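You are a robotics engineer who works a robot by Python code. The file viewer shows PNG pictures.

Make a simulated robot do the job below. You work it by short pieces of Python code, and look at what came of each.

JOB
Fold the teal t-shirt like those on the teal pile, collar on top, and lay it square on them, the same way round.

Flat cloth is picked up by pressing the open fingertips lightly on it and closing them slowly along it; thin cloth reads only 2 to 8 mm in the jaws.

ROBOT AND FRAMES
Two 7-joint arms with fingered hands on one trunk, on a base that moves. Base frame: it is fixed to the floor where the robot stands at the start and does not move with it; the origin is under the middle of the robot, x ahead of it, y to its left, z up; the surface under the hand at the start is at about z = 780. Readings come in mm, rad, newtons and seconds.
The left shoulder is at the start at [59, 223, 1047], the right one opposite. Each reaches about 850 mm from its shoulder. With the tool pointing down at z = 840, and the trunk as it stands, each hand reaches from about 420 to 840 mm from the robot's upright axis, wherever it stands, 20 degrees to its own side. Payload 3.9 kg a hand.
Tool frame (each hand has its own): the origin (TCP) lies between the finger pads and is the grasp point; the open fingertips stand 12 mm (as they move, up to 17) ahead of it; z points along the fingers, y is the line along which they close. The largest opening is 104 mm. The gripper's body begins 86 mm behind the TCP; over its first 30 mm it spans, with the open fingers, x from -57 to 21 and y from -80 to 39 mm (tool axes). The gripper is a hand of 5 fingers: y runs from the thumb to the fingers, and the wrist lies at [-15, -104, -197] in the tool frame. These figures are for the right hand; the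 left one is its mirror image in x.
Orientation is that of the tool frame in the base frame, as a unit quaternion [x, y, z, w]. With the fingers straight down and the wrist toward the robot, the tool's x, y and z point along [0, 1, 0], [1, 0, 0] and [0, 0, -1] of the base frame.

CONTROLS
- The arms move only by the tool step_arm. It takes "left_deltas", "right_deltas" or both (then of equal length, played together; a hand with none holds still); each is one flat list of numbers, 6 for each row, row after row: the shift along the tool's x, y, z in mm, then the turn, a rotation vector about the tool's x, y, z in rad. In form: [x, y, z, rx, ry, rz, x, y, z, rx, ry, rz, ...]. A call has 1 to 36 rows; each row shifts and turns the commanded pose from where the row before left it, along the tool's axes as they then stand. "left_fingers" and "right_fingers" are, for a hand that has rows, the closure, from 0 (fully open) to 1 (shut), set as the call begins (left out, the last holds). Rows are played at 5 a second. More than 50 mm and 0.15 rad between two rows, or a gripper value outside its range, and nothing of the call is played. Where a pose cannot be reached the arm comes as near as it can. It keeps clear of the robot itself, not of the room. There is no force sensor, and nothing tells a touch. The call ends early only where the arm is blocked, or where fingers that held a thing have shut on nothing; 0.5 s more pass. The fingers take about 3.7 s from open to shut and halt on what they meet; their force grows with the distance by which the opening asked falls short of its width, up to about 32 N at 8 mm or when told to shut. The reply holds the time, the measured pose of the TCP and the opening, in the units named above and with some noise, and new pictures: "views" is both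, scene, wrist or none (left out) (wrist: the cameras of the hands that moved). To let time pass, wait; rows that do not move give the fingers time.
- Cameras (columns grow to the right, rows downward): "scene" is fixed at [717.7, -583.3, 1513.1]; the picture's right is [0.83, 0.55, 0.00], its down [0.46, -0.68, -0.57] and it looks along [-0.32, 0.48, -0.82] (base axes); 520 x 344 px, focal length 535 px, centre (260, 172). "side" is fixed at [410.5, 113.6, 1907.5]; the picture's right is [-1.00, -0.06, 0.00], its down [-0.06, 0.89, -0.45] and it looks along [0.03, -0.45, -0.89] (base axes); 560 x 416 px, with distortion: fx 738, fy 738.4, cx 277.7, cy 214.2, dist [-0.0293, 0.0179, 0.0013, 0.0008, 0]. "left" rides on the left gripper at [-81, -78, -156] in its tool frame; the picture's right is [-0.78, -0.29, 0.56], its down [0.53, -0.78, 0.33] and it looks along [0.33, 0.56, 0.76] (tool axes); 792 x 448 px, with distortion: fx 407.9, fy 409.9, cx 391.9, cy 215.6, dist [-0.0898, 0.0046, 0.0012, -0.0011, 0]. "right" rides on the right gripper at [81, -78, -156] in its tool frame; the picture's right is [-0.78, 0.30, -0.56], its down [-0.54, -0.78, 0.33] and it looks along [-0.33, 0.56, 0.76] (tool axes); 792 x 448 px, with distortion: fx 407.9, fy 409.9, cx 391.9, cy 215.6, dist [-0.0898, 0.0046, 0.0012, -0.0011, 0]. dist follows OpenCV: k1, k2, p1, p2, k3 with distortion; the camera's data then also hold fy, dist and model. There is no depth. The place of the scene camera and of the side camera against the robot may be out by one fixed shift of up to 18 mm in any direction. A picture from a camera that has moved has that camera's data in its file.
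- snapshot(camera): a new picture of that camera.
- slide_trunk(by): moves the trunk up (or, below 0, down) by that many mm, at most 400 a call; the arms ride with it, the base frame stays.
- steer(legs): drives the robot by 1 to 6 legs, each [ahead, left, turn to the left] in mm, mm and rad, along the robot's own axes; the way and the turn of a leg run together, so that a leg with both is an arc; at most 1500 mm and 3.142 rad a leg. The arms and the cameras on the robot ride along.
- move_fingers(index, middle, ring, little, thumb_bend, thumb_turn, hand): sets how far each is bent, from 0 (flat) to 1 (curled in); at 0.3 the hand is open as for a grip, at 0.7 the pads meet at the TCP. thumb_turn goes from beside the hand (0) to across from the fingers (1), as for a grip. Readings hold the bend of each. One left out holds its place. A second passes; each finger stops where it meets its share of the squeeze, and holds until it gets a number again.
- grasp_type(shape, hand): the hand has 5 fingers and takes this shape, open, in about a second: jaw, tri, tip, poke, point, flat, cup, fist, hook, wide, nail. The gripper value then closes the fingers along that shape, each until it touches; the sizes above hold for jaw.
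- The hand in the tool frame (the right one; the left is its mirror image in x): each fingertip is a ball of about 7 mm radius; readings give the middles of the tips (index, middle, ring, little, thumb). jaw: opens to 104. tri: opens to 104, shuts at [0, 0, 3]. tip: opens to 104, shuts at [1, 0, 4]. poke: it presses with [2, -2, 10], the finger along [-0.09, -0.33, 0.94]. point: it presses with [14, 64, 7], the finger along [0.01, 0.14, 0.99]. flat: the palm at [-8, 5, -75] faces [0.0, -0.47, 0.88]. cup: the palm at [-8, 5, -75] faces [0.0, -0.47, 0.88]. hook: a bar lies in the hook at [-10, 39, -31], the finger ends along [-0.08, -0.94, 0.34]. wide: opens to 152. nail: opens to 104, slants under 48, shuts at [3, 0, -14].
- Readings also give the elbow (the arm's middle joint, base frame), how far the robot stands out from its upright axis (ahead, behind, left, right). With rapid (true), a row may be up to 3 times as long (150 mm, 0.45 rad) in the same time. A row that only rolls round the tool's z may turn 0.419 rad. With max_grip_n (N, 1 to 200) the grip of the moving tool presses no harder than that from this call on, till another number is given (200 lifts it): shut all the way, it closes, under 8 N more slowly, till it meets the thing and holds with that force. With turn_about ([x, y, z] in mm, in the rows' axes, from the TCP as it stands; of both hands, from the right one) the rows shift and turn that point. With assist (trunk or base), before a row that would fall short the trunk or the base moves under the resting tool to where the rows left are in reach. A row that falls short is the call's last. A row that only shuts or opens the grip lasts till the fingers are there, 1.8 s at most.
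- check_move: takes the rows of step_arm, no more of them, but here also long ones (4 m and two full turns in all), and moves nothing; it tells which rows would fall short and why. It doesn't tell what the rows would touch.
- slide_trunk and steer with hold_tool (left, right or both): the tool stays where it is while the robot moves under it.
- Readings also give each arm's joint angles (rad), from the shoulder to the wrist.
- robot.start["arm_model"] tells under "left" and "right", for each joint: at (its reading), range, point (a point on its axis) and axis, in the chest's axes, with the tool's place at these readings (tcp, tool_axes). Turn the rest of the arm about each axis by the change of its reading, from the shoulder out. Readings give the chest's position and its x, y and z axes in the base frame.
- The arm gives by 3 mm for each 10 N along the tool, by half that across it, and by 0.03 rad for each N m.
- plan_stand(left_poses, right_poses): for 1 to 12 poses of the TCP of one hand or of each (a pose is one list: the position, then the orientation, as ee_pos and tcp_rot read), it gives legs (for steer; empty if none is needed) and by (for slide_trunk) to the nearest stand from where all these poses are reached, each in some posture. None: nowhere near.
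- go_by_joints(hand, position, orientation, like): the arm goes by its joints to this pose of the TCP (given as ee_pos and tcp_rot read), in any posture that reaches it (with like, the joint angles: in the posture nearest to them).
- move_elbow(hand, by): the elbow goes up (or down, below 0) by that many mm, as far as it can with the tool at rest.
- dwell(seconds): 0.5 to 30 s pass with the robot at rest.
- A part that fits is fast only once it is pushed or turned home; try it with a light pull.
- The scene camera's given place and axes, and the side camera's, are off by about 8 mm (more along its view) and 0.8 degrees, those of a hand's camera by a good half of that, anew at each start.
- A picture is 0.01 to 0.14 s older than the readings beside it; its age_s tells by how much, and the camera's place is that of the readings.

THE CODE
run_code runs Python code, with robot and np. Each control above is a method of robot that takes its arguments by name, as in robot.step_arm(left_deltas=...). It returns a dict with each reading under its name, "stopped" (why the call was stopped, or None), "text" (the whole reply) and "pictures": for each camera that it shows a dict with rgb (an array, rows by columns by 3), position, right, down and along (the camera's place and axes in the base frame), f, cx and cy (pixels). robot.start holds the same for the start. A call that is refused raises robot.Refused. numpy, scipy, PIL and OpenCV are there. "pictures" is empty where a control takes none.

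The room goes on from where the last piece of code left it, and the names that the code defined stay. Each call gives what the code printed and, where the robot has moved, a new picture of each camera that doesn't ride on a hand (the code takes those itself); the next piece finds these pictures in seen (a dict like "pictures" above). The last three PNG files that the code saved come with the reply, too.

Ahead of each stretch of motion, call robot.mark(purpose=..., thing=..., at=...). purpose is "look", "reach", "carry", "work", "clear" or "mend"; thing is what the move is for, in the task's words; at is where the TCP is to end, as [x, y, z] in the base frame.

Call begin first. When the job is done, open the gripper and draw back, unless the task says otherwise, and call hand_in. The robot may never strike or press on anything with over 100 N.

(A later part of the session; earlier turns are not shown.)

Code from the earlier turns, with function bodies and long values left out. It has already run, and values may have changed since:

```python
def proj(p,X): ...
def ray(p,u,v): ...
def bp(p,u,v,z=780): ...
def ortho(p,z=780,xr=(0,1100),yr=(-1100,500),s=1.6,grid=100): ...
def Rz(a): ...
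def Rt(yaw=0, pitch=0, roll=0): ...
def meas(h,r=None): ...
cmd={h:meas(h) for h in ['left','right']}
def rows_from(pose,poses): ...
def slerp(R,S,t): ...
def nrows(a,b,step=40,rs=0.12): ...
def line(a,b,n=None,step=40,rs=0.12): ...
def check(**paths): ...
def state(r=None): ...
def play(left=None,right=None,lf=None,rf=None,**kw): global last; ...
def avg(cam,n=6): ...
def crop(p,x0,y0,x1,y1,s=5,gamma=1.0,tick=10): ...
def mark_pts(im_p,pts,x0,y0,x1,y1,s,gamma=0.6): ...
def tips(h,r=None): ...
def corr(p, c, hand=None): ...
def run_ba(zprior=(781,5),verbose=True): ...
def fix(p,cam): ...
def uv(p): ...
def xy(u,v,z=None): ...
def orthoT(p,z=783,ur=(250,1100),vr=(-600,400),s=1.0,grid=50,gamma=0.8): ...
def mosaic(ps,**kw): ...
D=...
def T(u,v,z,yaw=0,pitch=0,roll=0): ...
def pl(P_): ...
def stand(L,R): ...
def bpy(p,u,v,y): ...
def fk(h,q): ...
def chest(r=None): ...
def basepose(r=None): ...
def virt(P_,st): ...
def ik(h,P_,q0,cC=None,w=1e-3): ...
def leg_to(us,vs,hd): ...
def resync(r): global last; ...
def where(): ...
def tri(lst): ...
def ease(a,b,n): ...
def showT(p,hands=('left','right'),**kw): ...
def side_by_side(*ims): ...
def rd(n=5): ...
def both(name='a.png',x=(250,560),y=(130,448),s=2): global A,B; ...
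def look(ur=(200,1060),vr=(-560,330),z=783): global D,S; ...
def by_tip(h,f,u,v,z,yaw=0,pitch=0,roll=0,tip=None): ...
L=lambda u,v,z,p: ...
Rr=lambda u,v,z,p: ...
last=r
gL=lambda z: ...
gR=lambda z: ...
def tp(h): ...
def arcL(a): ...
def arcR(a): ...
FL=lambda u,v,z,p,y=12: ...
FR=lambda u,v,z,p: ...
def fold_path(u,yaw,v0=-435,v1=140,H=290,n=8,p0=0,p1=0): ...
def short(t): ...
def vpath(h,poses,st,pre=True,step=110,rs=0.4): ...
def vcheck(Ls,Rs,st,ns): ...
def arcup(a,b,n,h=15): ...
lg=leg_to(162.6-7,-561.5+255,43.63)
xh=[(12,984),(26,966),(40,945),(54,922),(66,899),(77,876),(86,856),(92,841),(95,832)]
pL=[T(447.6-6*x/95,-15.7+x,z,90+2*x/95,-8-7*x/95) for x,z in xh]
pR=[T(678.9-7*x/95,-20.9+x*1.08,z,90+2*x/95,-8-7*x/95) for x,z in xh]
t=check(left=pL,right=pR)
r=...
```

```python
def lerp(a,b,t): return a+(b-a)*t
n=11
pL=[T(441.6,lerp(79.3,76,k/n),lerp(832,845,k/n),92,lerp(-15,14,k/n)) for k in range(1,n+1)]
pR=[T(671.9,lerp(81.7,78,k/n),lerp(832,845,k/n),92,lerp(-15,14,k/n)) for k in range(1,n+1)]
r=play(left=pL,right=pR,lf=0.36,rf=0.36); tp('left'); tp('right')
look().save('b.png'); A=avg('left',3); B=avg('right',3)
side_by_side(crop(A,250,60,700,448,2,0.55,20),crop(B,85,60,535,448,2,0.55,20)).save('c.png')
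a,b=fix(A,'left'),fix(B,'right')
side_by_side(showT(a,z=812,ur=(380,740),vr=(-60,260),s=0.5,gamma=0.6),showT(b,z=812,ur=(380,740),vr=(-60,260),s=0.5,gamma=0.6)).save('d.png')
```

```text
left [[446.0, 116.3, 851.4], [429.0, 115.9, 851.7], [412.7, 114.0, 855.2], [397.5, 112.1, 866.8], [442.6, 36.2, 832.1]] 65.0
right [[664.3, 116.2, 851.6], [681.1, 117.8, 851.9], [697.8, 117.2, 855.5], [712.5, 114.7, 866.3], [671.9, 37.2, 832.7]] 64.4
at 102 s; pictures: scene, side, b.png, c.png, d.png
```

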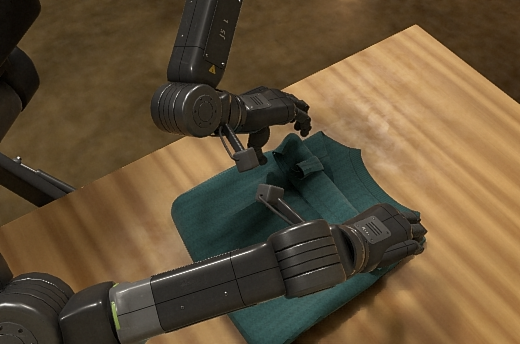

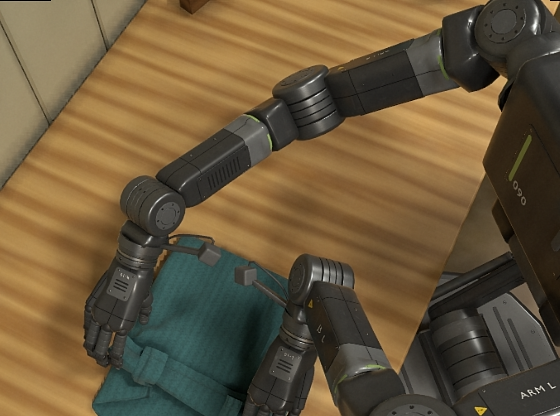

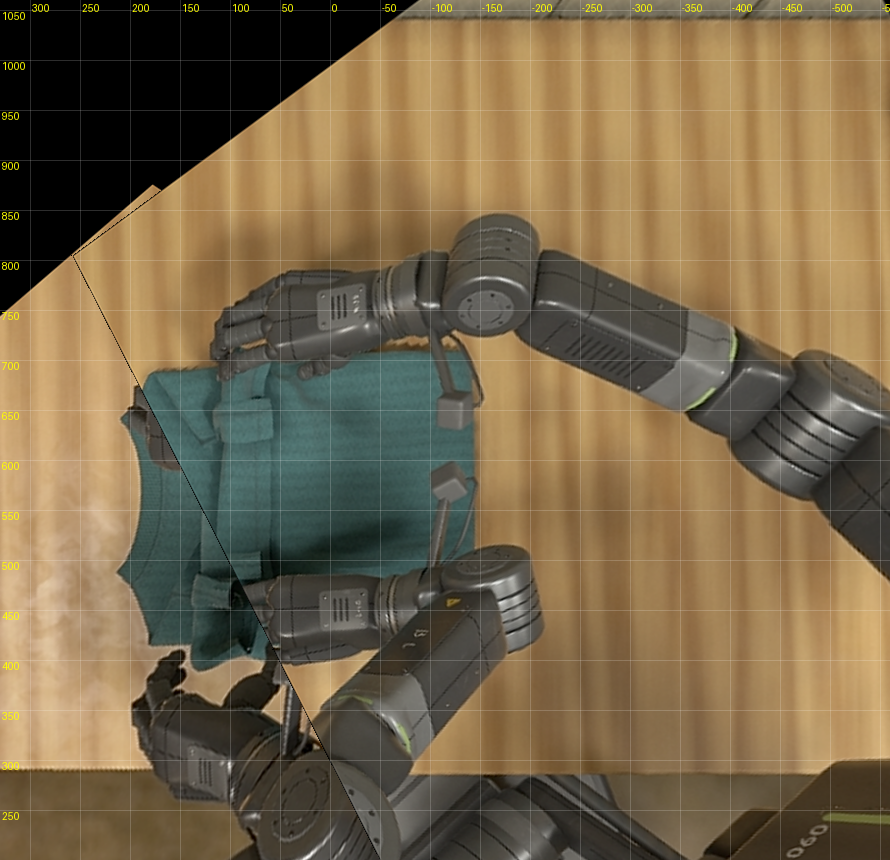

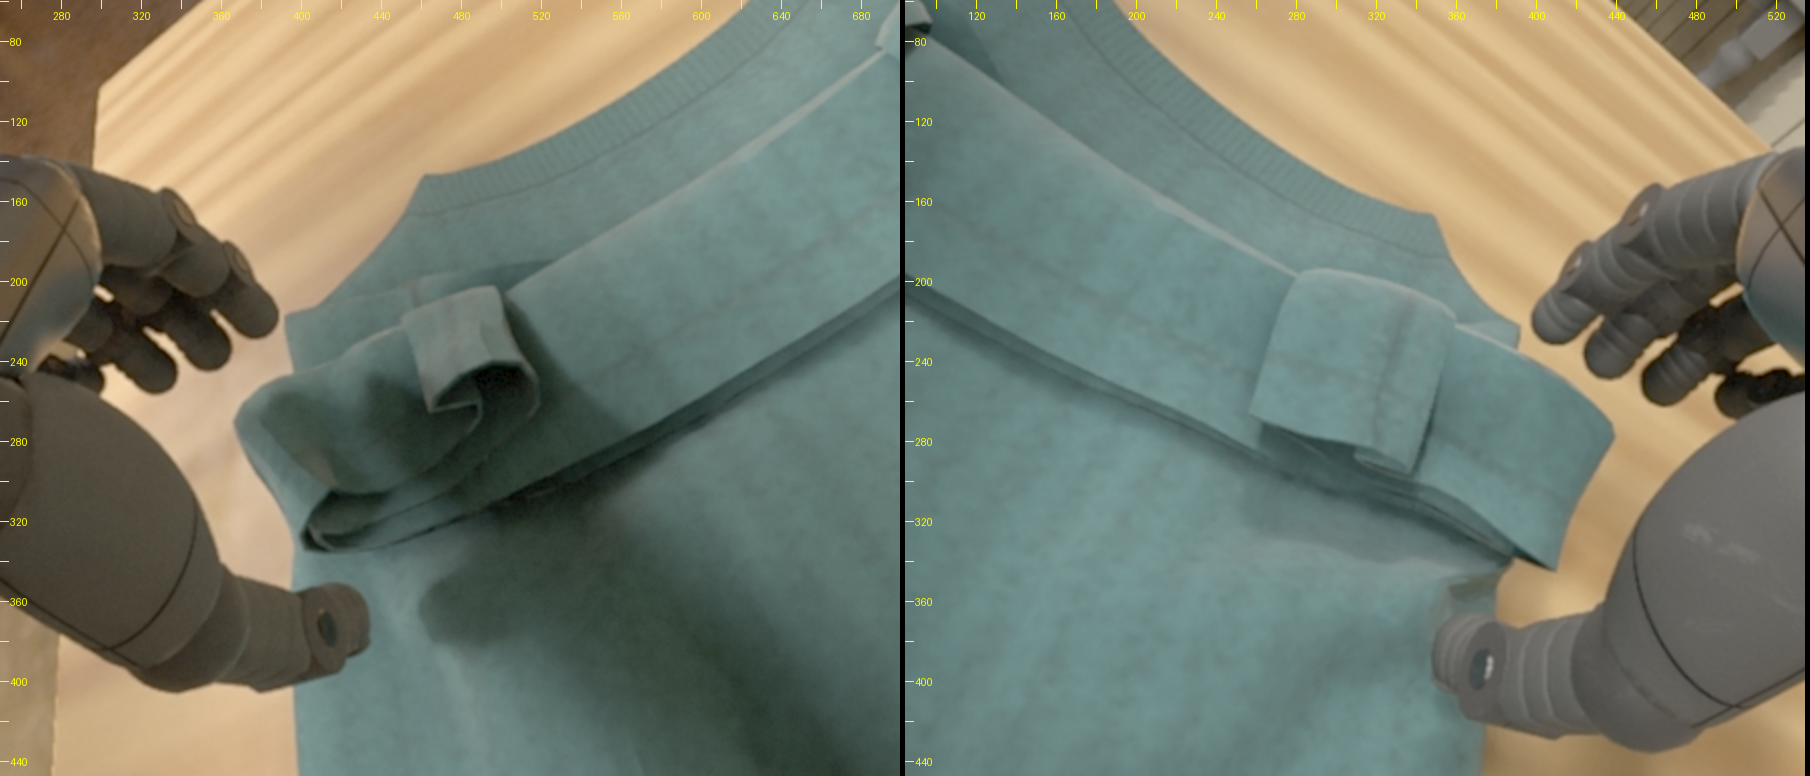

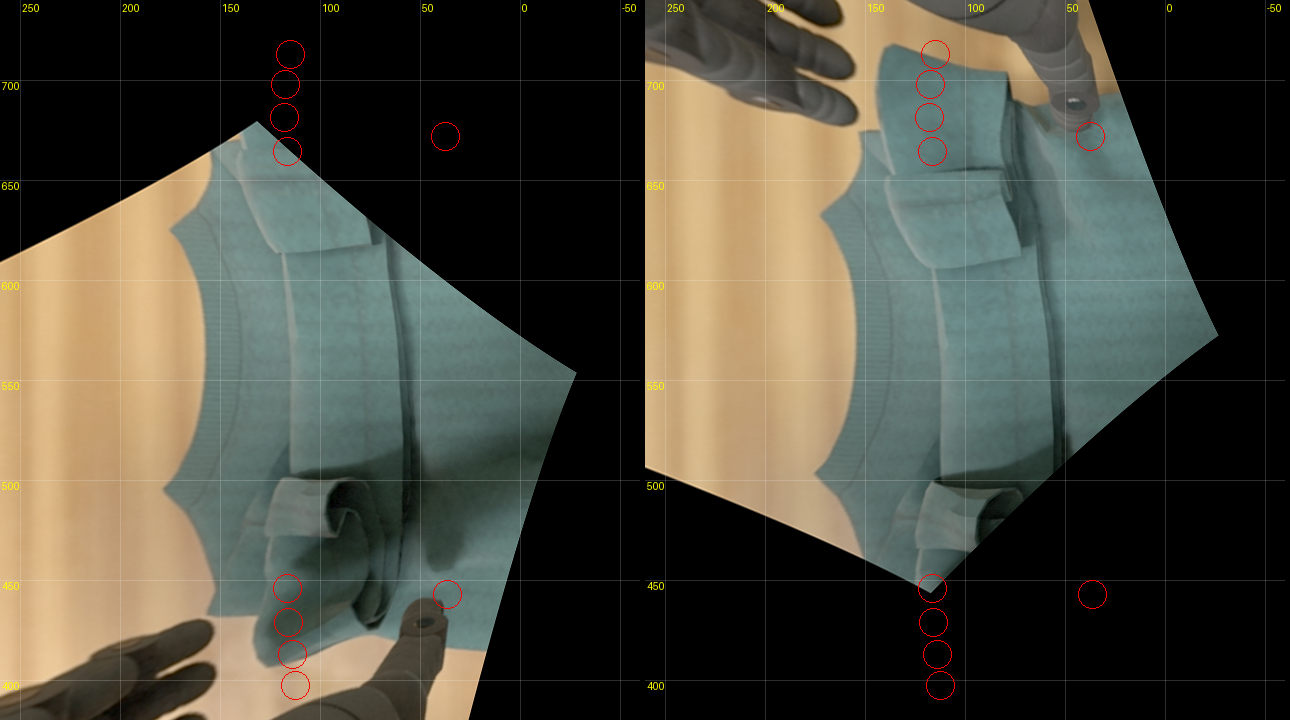

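```python
robot.mark(purpose='work',thing='stroke the hem of the teal t-shirt flat',at=xy(455,200,830).tolist())
TLh=lambda v,z,p,u=452: by_tip('left',4,u,v,z,92,p); TRh=lambda v,z,p,u=668: by_tip('right',4,u,v,z,92,p)
ks=[(38,825,16),(43,818,18),(52,815,20),(63,814,21),(74,814,22),(85,814,22),(96,814,22),(107,814,22)]
pL=[TLh(*k,u=(447 if i==0 else 452)) for i,k in enumerate(ks)]; pR=[TRh(*k) for k in ks]
t=check(left=pL+[TLh(175,812,28)],right=pR+[TRh(175,812,28)]); print(short(t))
r=play(left=pL,right=pR); tp('left'); tp('right')
look().save('b.png'); A=avg('left',3); B=avg('right',3)
side_by_side(crop(A,250,60,700,448,2,0.55,20),crop(B,85,60,535,448,2,0.55,20)).save('c.png')
```

```text
every row is in reach
left [[455.2, 182.9, 844.9], [438.2, 182.4, 845.3], [422.0, 180.1, 848.7], [406.8, 176.6, 860.1], [451.4, 106.1, 814.8]] 65.2
right [[659.3, 181.8, 844.1], [676.1, 183.4, 844.7], [692.8, 182.5, 848.1], [707.6, 178.5, 858.4], [668.4, 105.3, 814.4]] 68.8
at 105 s; pictures: scene, side, b.png, c.png
```

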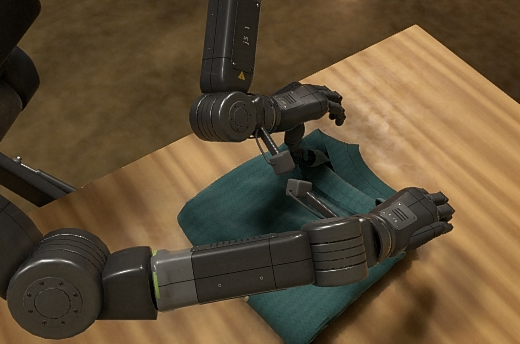

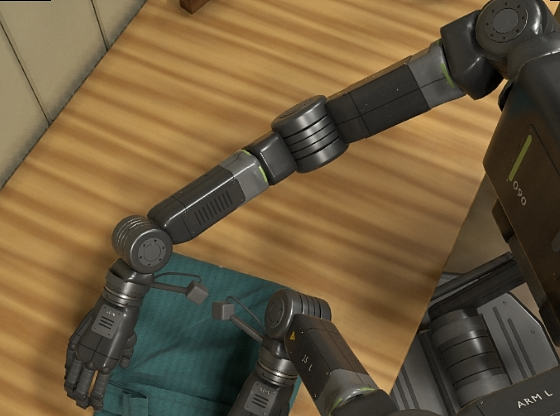

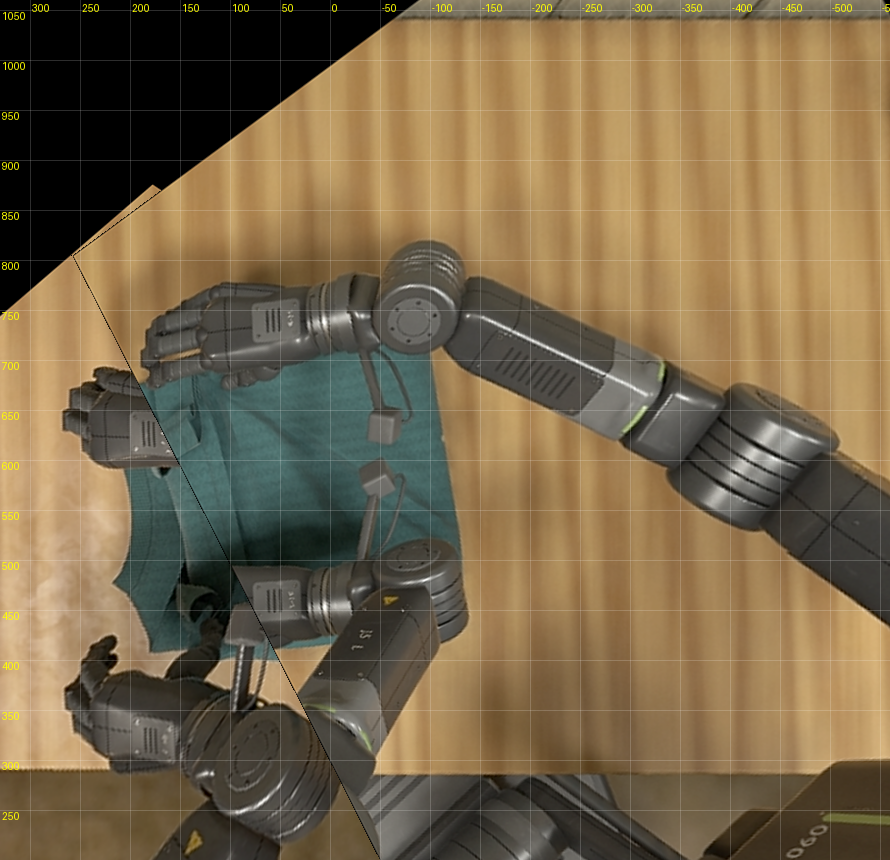

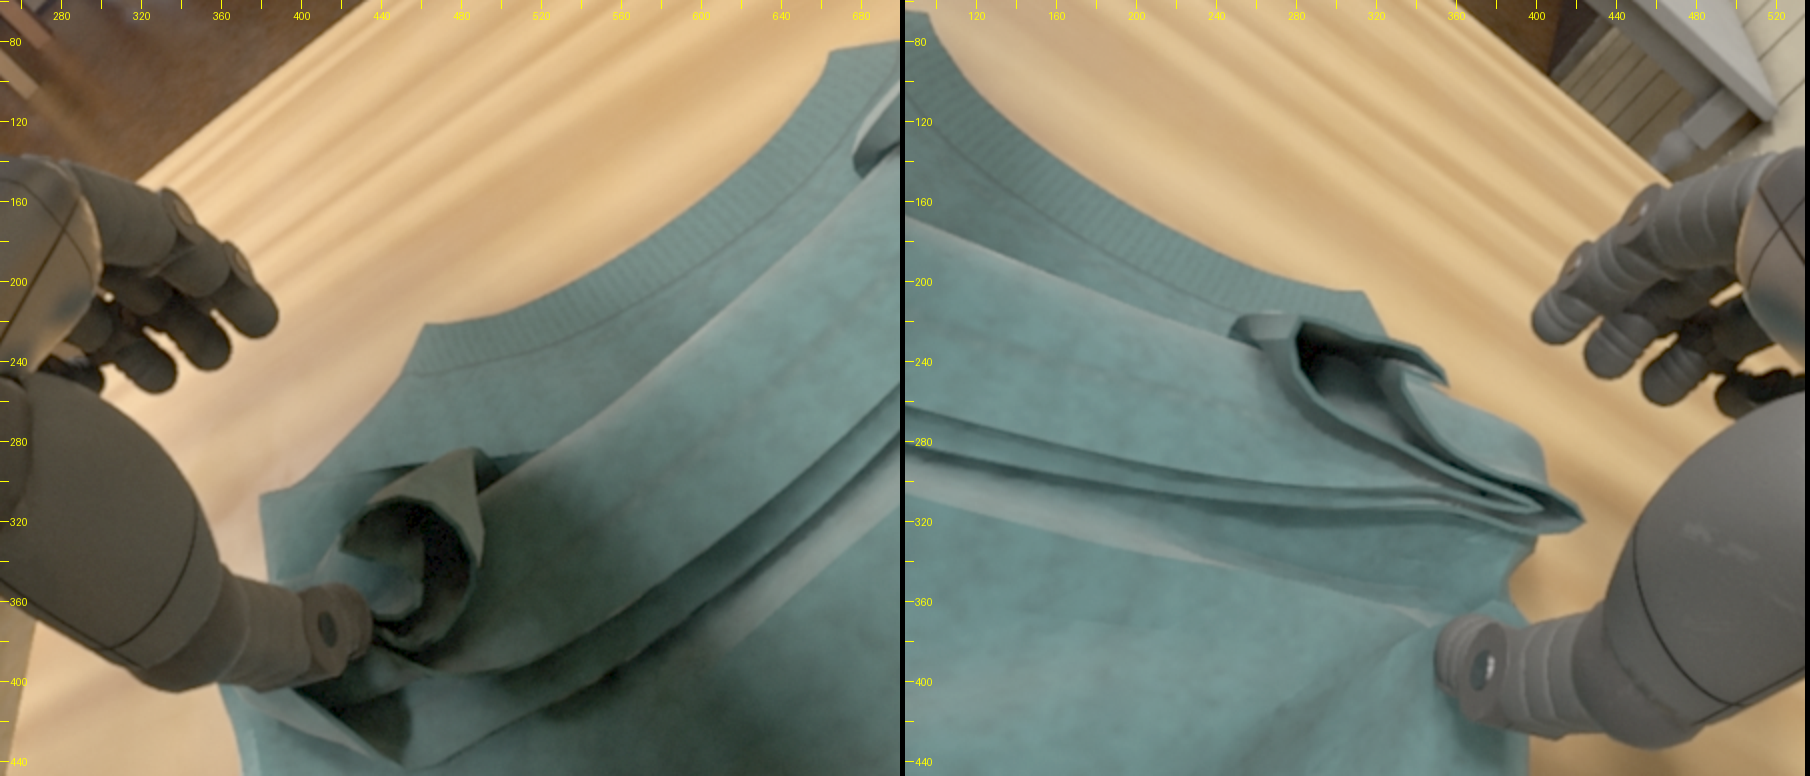

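```python
a,b=fix(A,'left'),fix(B,'right')
side_by_side(showT(a,z=784,ur=(380,740),vr=(0,300),s=0.5,gamma=0.6),showT(b,z=784,ur=(380,740),vr=(0,300),s=0.5,gamma=0.6)).save('d.png')
side_by_side(crop(S,160,110,460,344,3,0.6,20),crop(D,60,220,350,416,3,0.6,20)).save('c.png'); state()
```

```text
left [470.8 -43.8 833.2] err [-0.8 -0.6  0.9] rot err 0.004 w 65.2 elbow [266.0, 15.0, 1151.0] q [1.607, 0.136, -2.176, 1.59, 0.85, -1.758, 2.477]
right [ 669.6 -128.   832.7] err [-1.2 -0.3  0.6] rot err 0.003 w 68.8 elbow [392.0, -492.0, 982.0] q [0.97, 0.176, -0.71, 0.887, 1.246, -0.723, -0.724]
t 103.9 base [23.4, -342.3, 0.357] chest [11.8, -347.9, 1166.4] [-280.0, 111.0] stopped None
at 105 s; pictures: d.png, c.png
```

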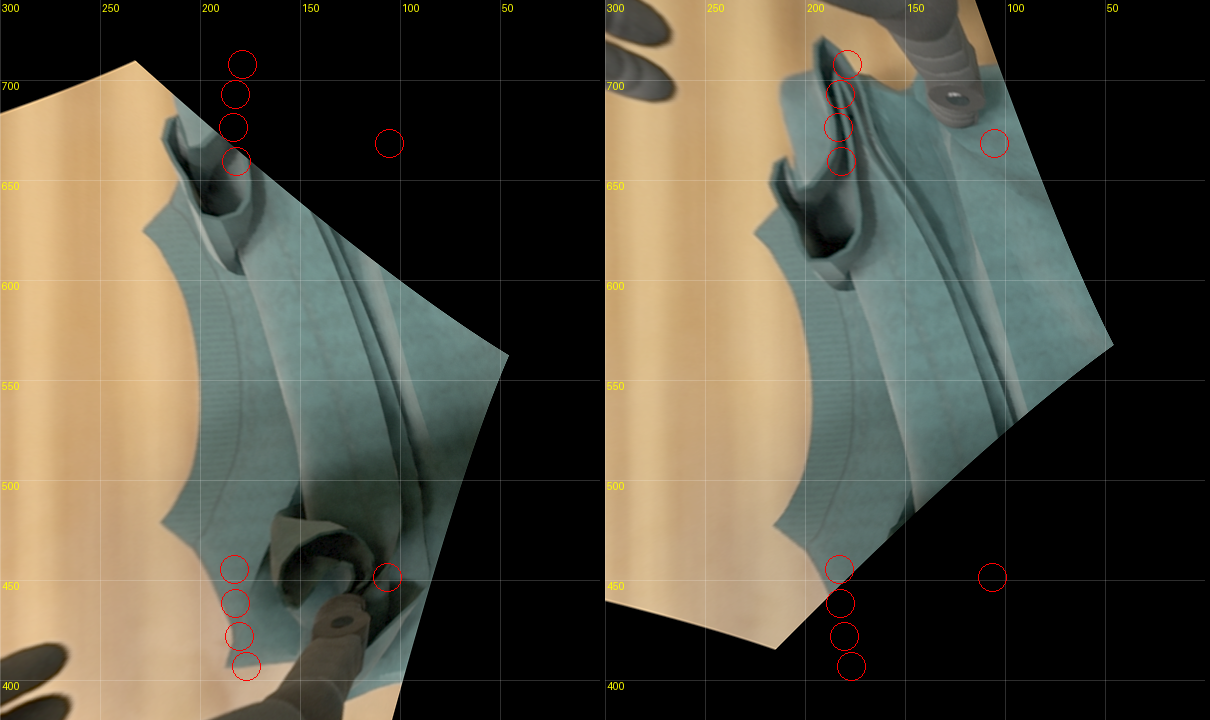

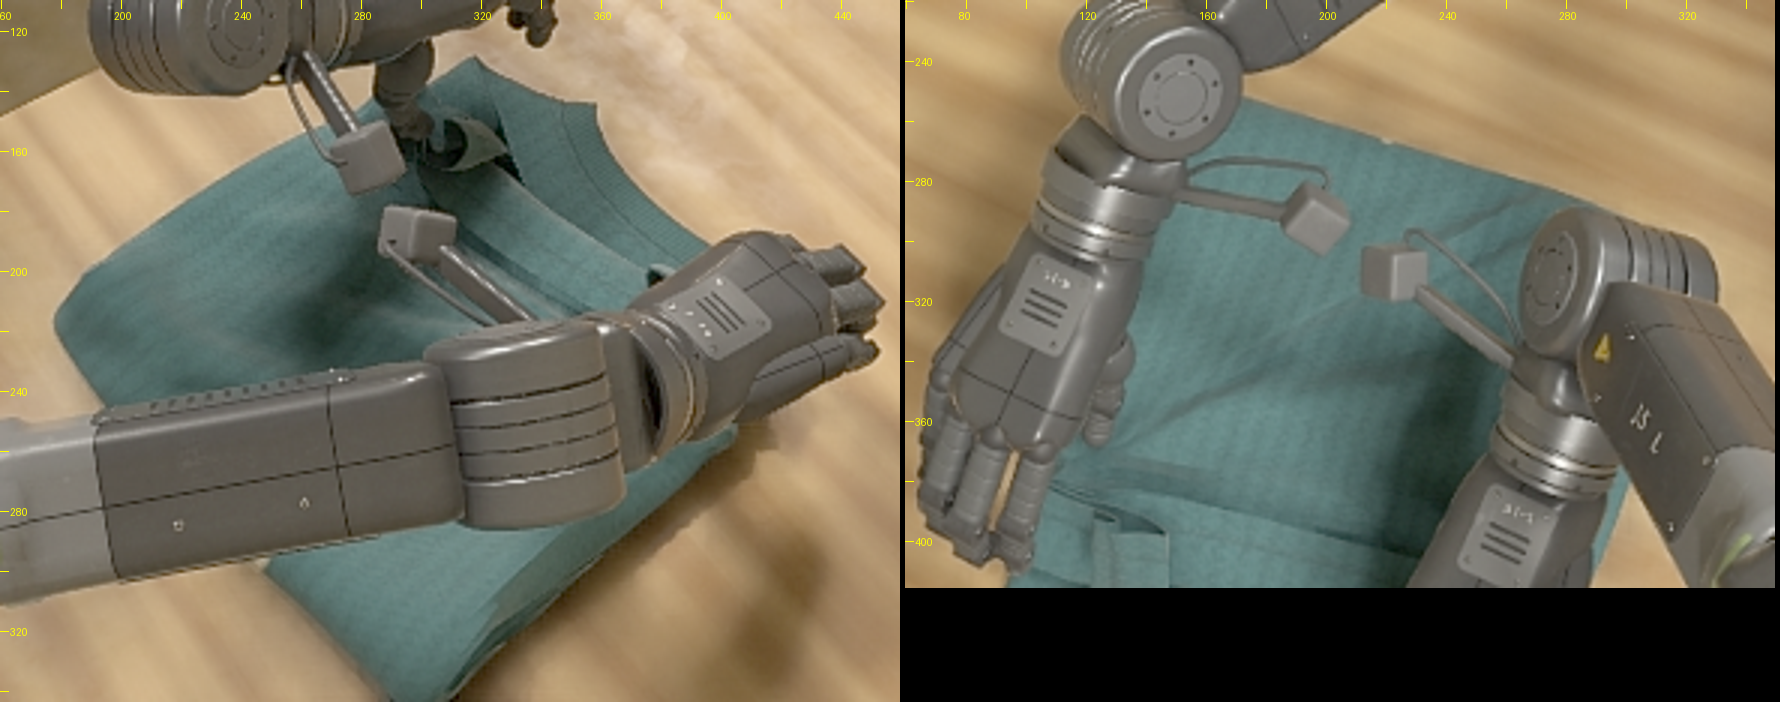

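```python
robot.mark(purpose='mend',thing='slide the far side of the teal t-shirt back square',at=xy(668,85,832).tolist())
pR=[TRh(v,813.5,22) for v in (100,90,80,70,60,51,44)]
r=play(right=pR); tp('right')
look().save('b.png'); A=avg('left',3); B=avg('right',3)
side_by_side(crop(A,250,60,700,448,2,0.55,20),crop(B,85,60,535,448,2,0.55,20)).save('c.png')
a,b=fix(A,'left'),fix(B,'right')
side_by_side(showT(a,z=784,ur=(380,740),vr=(0,300),s=0.5,gamma=0.6),showT(b,z=784,ur=(380,740),vr=(0,300),s=0.5,gamma=0.6)).save('d.png')
```

```text
right [[658.7, 119.9, 844.0], [675.5, 121.5, 844.5], [692.2, 120.5, 848.0], [707.0, 116.6, 858.3], [668.1, 45.0, 814.7]] 65.6
at 107 s; pictures: scene, side, b.png, c.png, d.png
```

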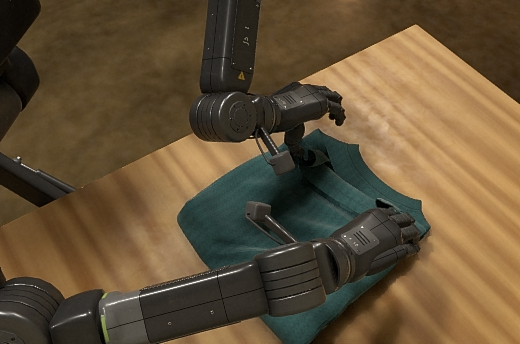

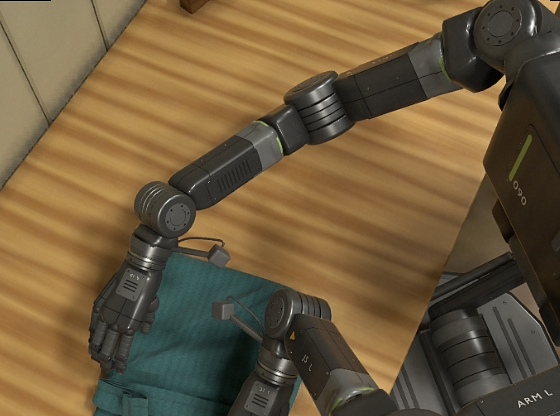

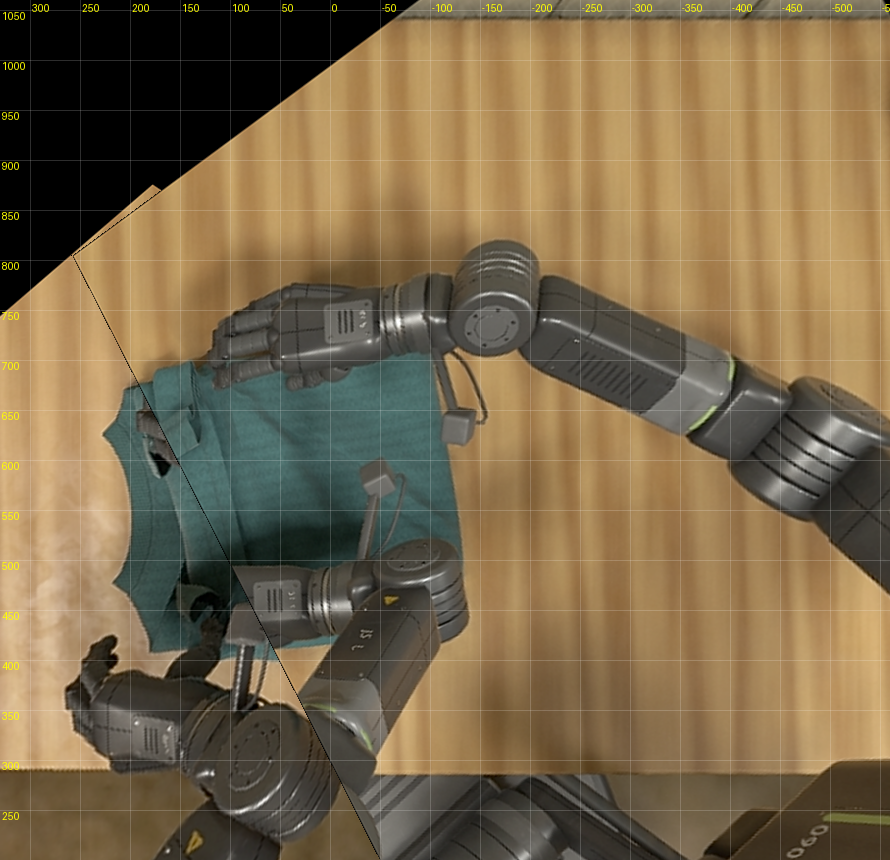

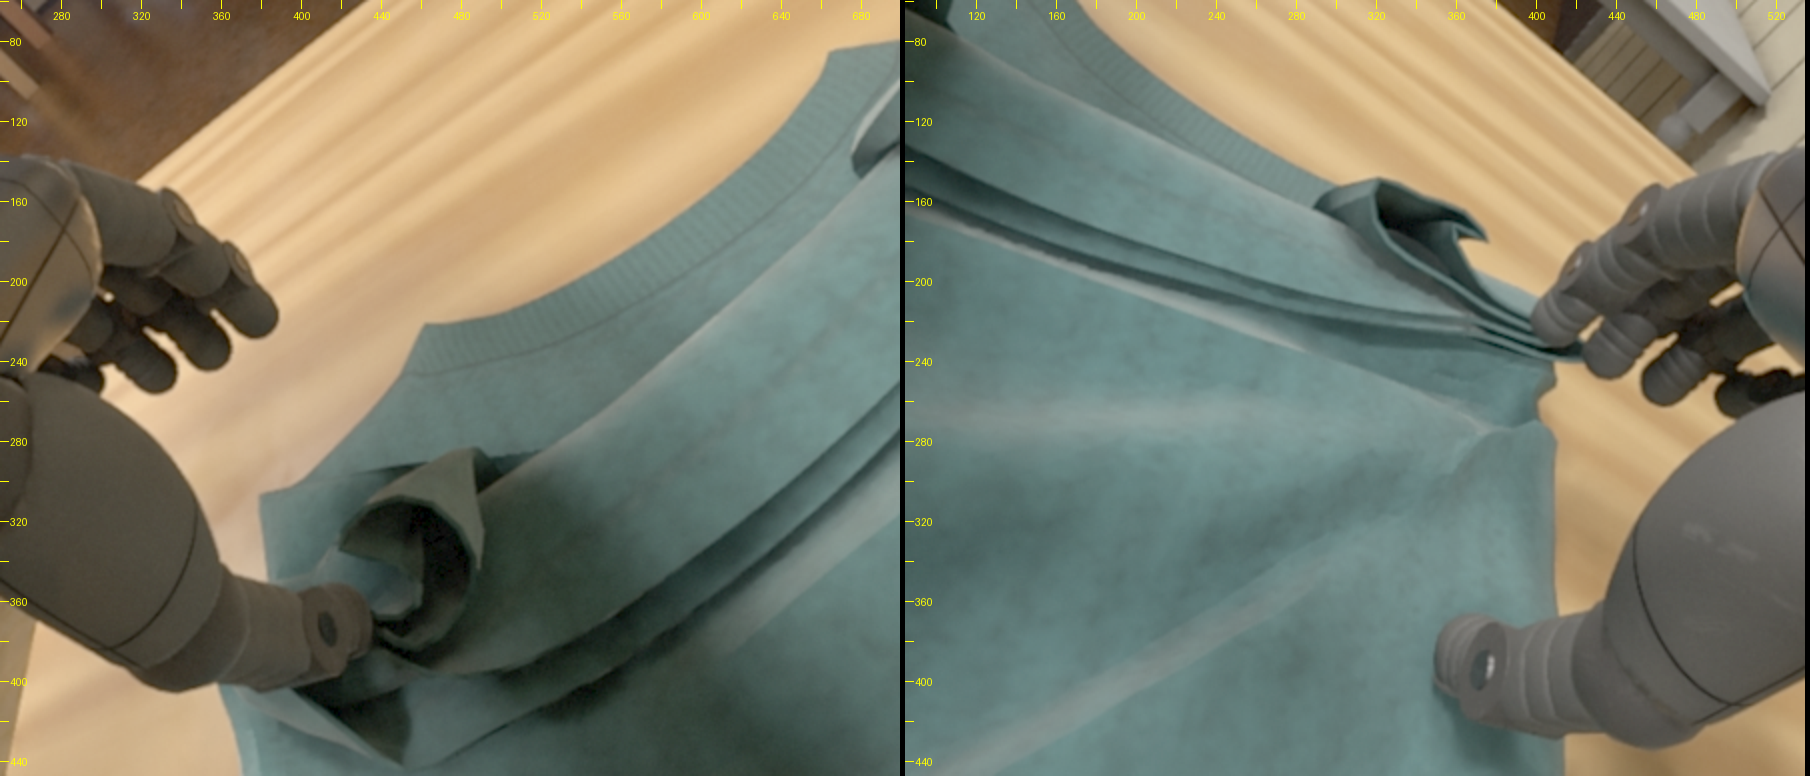

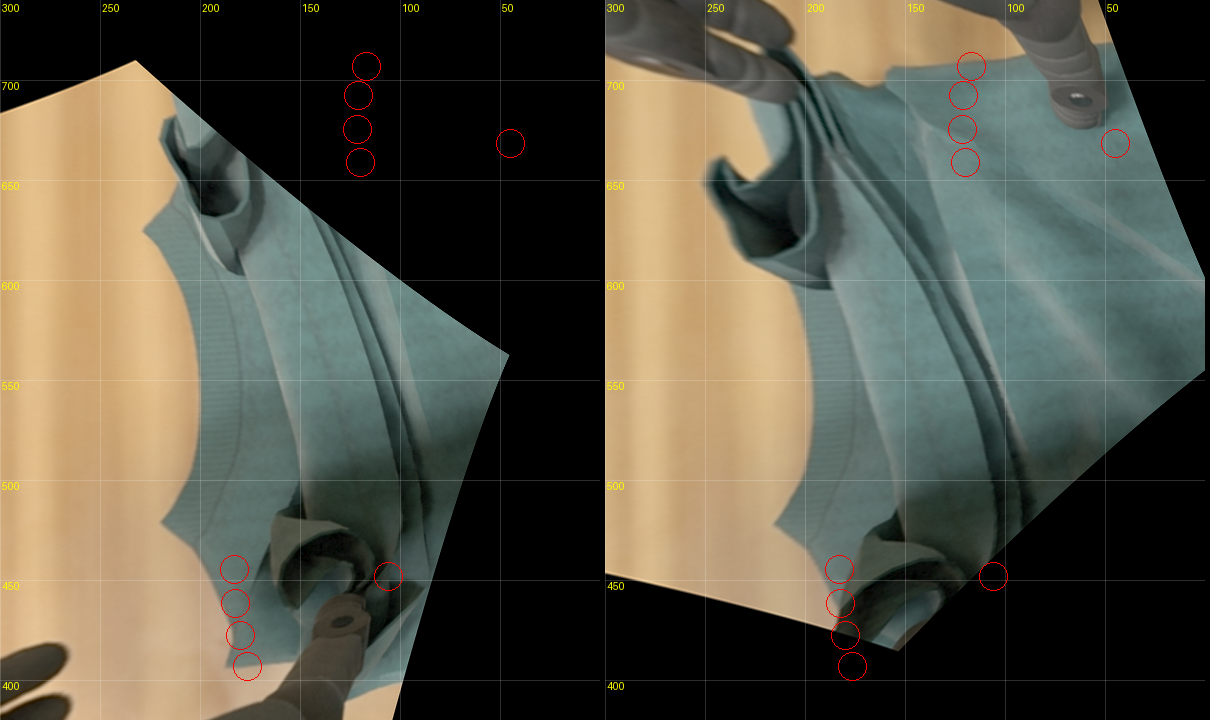

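```python
robot.mark(purpose='reach',thing='the folded edge of the teal t-shirt',at=xy(680,-70,850).tolist())
aL=(cmd['left'][0]+[0,0,22],cmd['left'][1]); aR=(cmd['right'][0]+[0,0,20],cmd['right'][1])
pL=[aL]+arcup(aL,T(448,-112,868,95,0),9,20); pR=[aR]+arcup(aR,T(681,-75,862,95,-8),9,12)
t=check(left=pL+[T(448,-118,797,95,0)],right=pR+[T(681,-112,797,95,0)]); print(short(t))
if t.startswith('every'):
    r=play(left=pL,right=pR); tp('left'); tp('right')
    look().save('b.png'); A=avg('left',3); B=avg('right',3); a,b=fix(A,'left'),fix(B,'right')
    side_by_side(showT(a,z=797,ur=(360,760),vr=(-200,260),s=0.6,gamma=0.6),showT(b,z=797,ur=(360,760),vr=(-200,260),s=0.6,gamma=0.6)).save('d.png')
    side_by_side(crop(S,160,110,460,344,3,0.6,20),crop(D,60,200,350,416,3,0.6,20)).save('c.png')
```

```text
every row is in reach
left [[450.7, -72.0, 864.7], [433.7, -73.3, 864.9], [417.5, -75.1, 868.6], [402.1, -74.9, 880.2], [451.4, -154.5, 865.3]] 65.2
right [[671.9, -37.5, 852.9], [688.5, -34.9, 852.9], [705.1, -33.1, 856.7], [719.5, -30.5, 867.8], [685.4, -116.4, 865.1]] 65.6
at 110 s; pictures: scene, side, b.png, d.png, c.png
```

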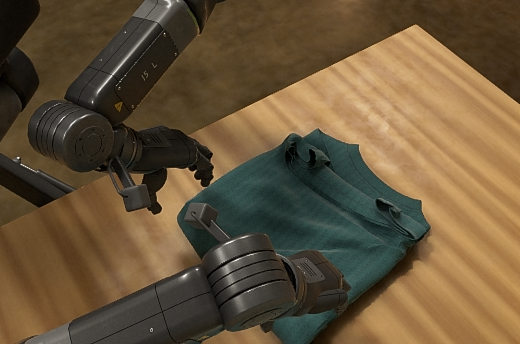

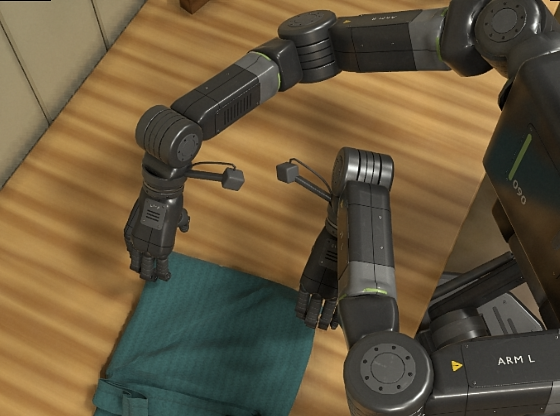

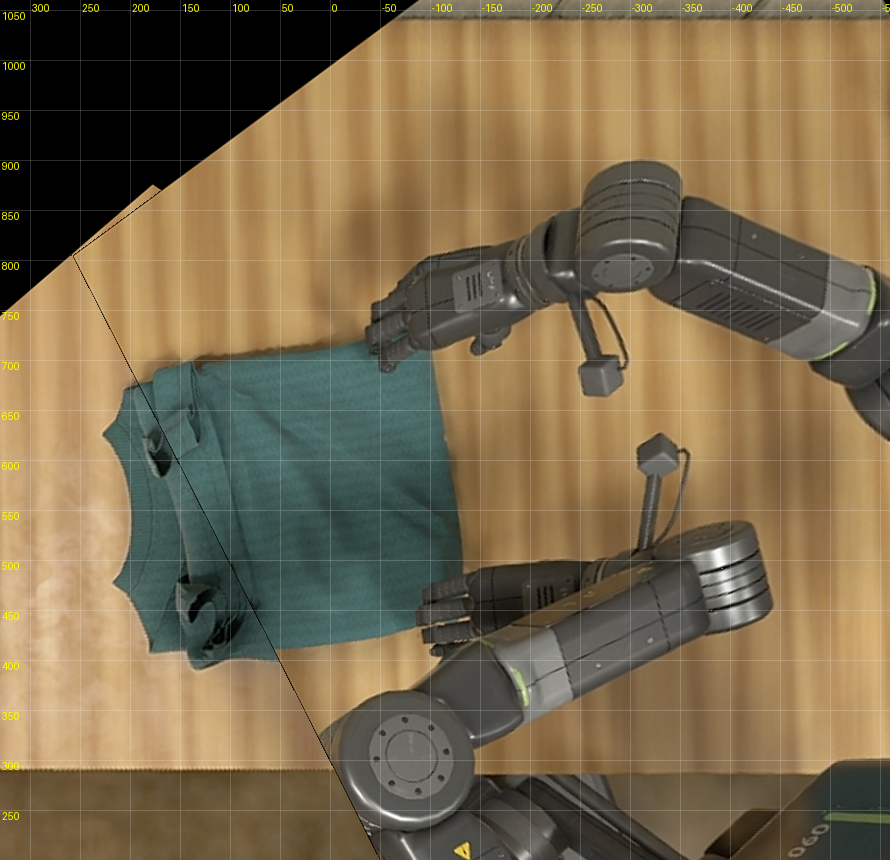

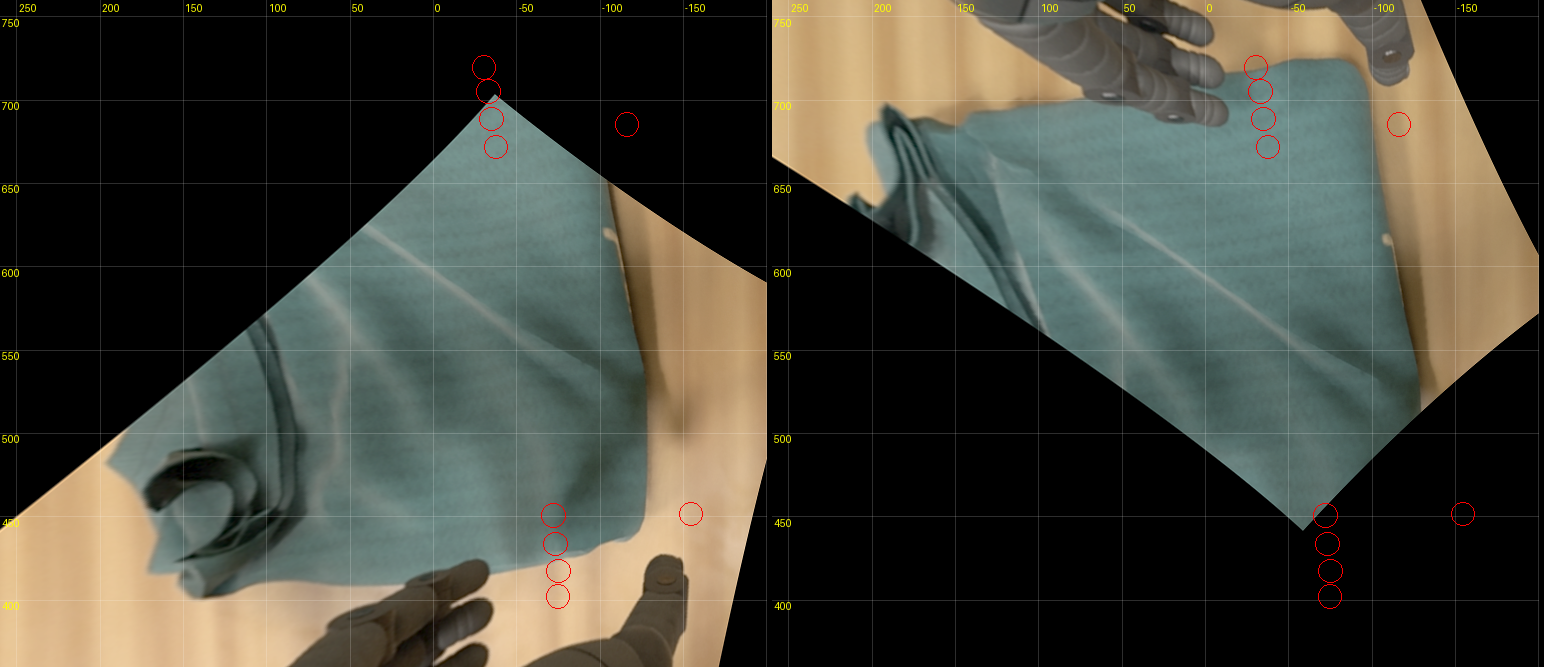

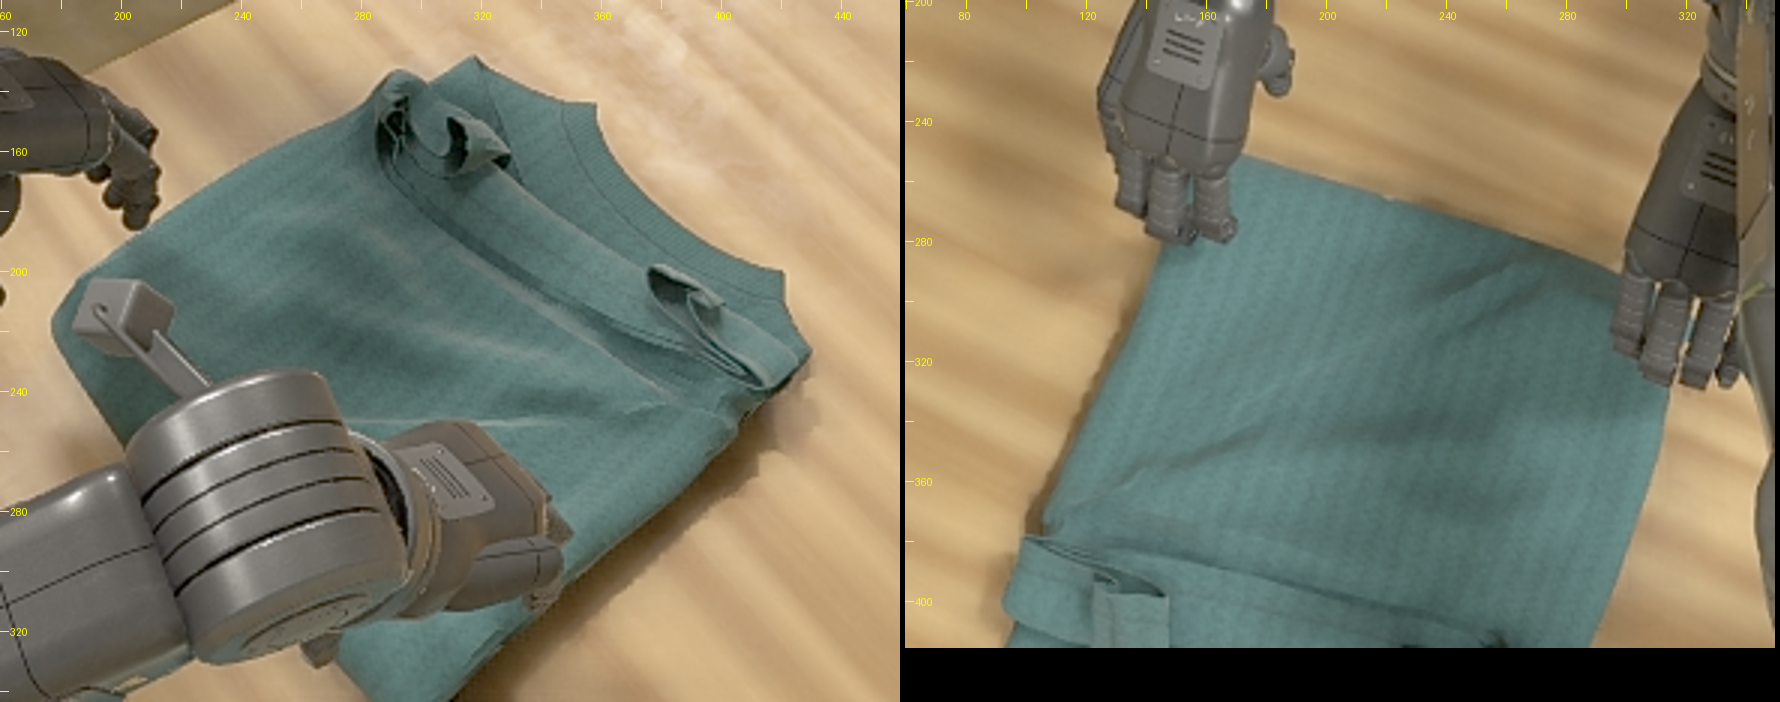

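```python
robot.mark(purpose='mend',thing='even out the fold of the teal t-shirt',at=xy(692,-98,815).tolist())
def mid(h): t=np.array(last[h+'_fingertips']); return np.array([0,(t[0,1]+t[1,1])/2,4.0])
mL,mR=mid('left'),mid('right')
GL=lambda u,v,z,p: by_tip('left',0,u,v,z,96,p,tip=mL); GR=lambda u,v,z,p: by_tip('right',0,u,v,z,96,p,tip=mR)
pL=[GL(447,-62,852,-4),GL(449,-55,836,-9),GL(450,-53,820,-13),GL(450,-53,809,-14),GL(450,-54,803,-14)]+[GL(450+0.105*s,-54-s,802,-14) for s in (5,10,15,20,25,28)]
pR=[GR(680,-24,845,-10),GR(683,-13,833,-12),GR(684,-9,820,-14),GR(684,-9,809,-14),GR(684,-10,803,-14)]+[GR(684+0.105*s,-10-s,802,-14) for s in (8,17,26,35,44,50)]
t=check(left=pL,right=pR); print(short(t))
def survey(z=797):
    global A,B,a,b
    look().save('b.png'); A=avg('left',3); B=avg('right',3); a,b=fix(A,'left'),fix(B,'right')
    side_by_side(showT(a,z=z,ur=(360,760),vr=(-200,260),s=0.6,gamma=0.6),showT(b,z=z,ur=(360,760),vr=(-200,260),s=0.6,gamma=0.6)).save('d.png')
if t.startswith('every'):
    r=play(left=pL,right=pR); tp('left'); tp('right'); survey()
```

```text
every row is in reach
left [[458.5, -81.9, 802.8], [442.0, -84.7, 803.9], [425.3, -84.6, 806.7], [409.6, -82.1, 817.6], [460.6, -161.9, 823.1]] 65.2
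right [[683.3, -62.3, 803.2], [699.9, -59.5, 803.0], [716.4, -57.0, 806.7], [730.7, -53.2, 817.7], [697.8, -139.3, 823.5]] 65.6
at 112 s; pictures: scene, side, b.png, d.png
```

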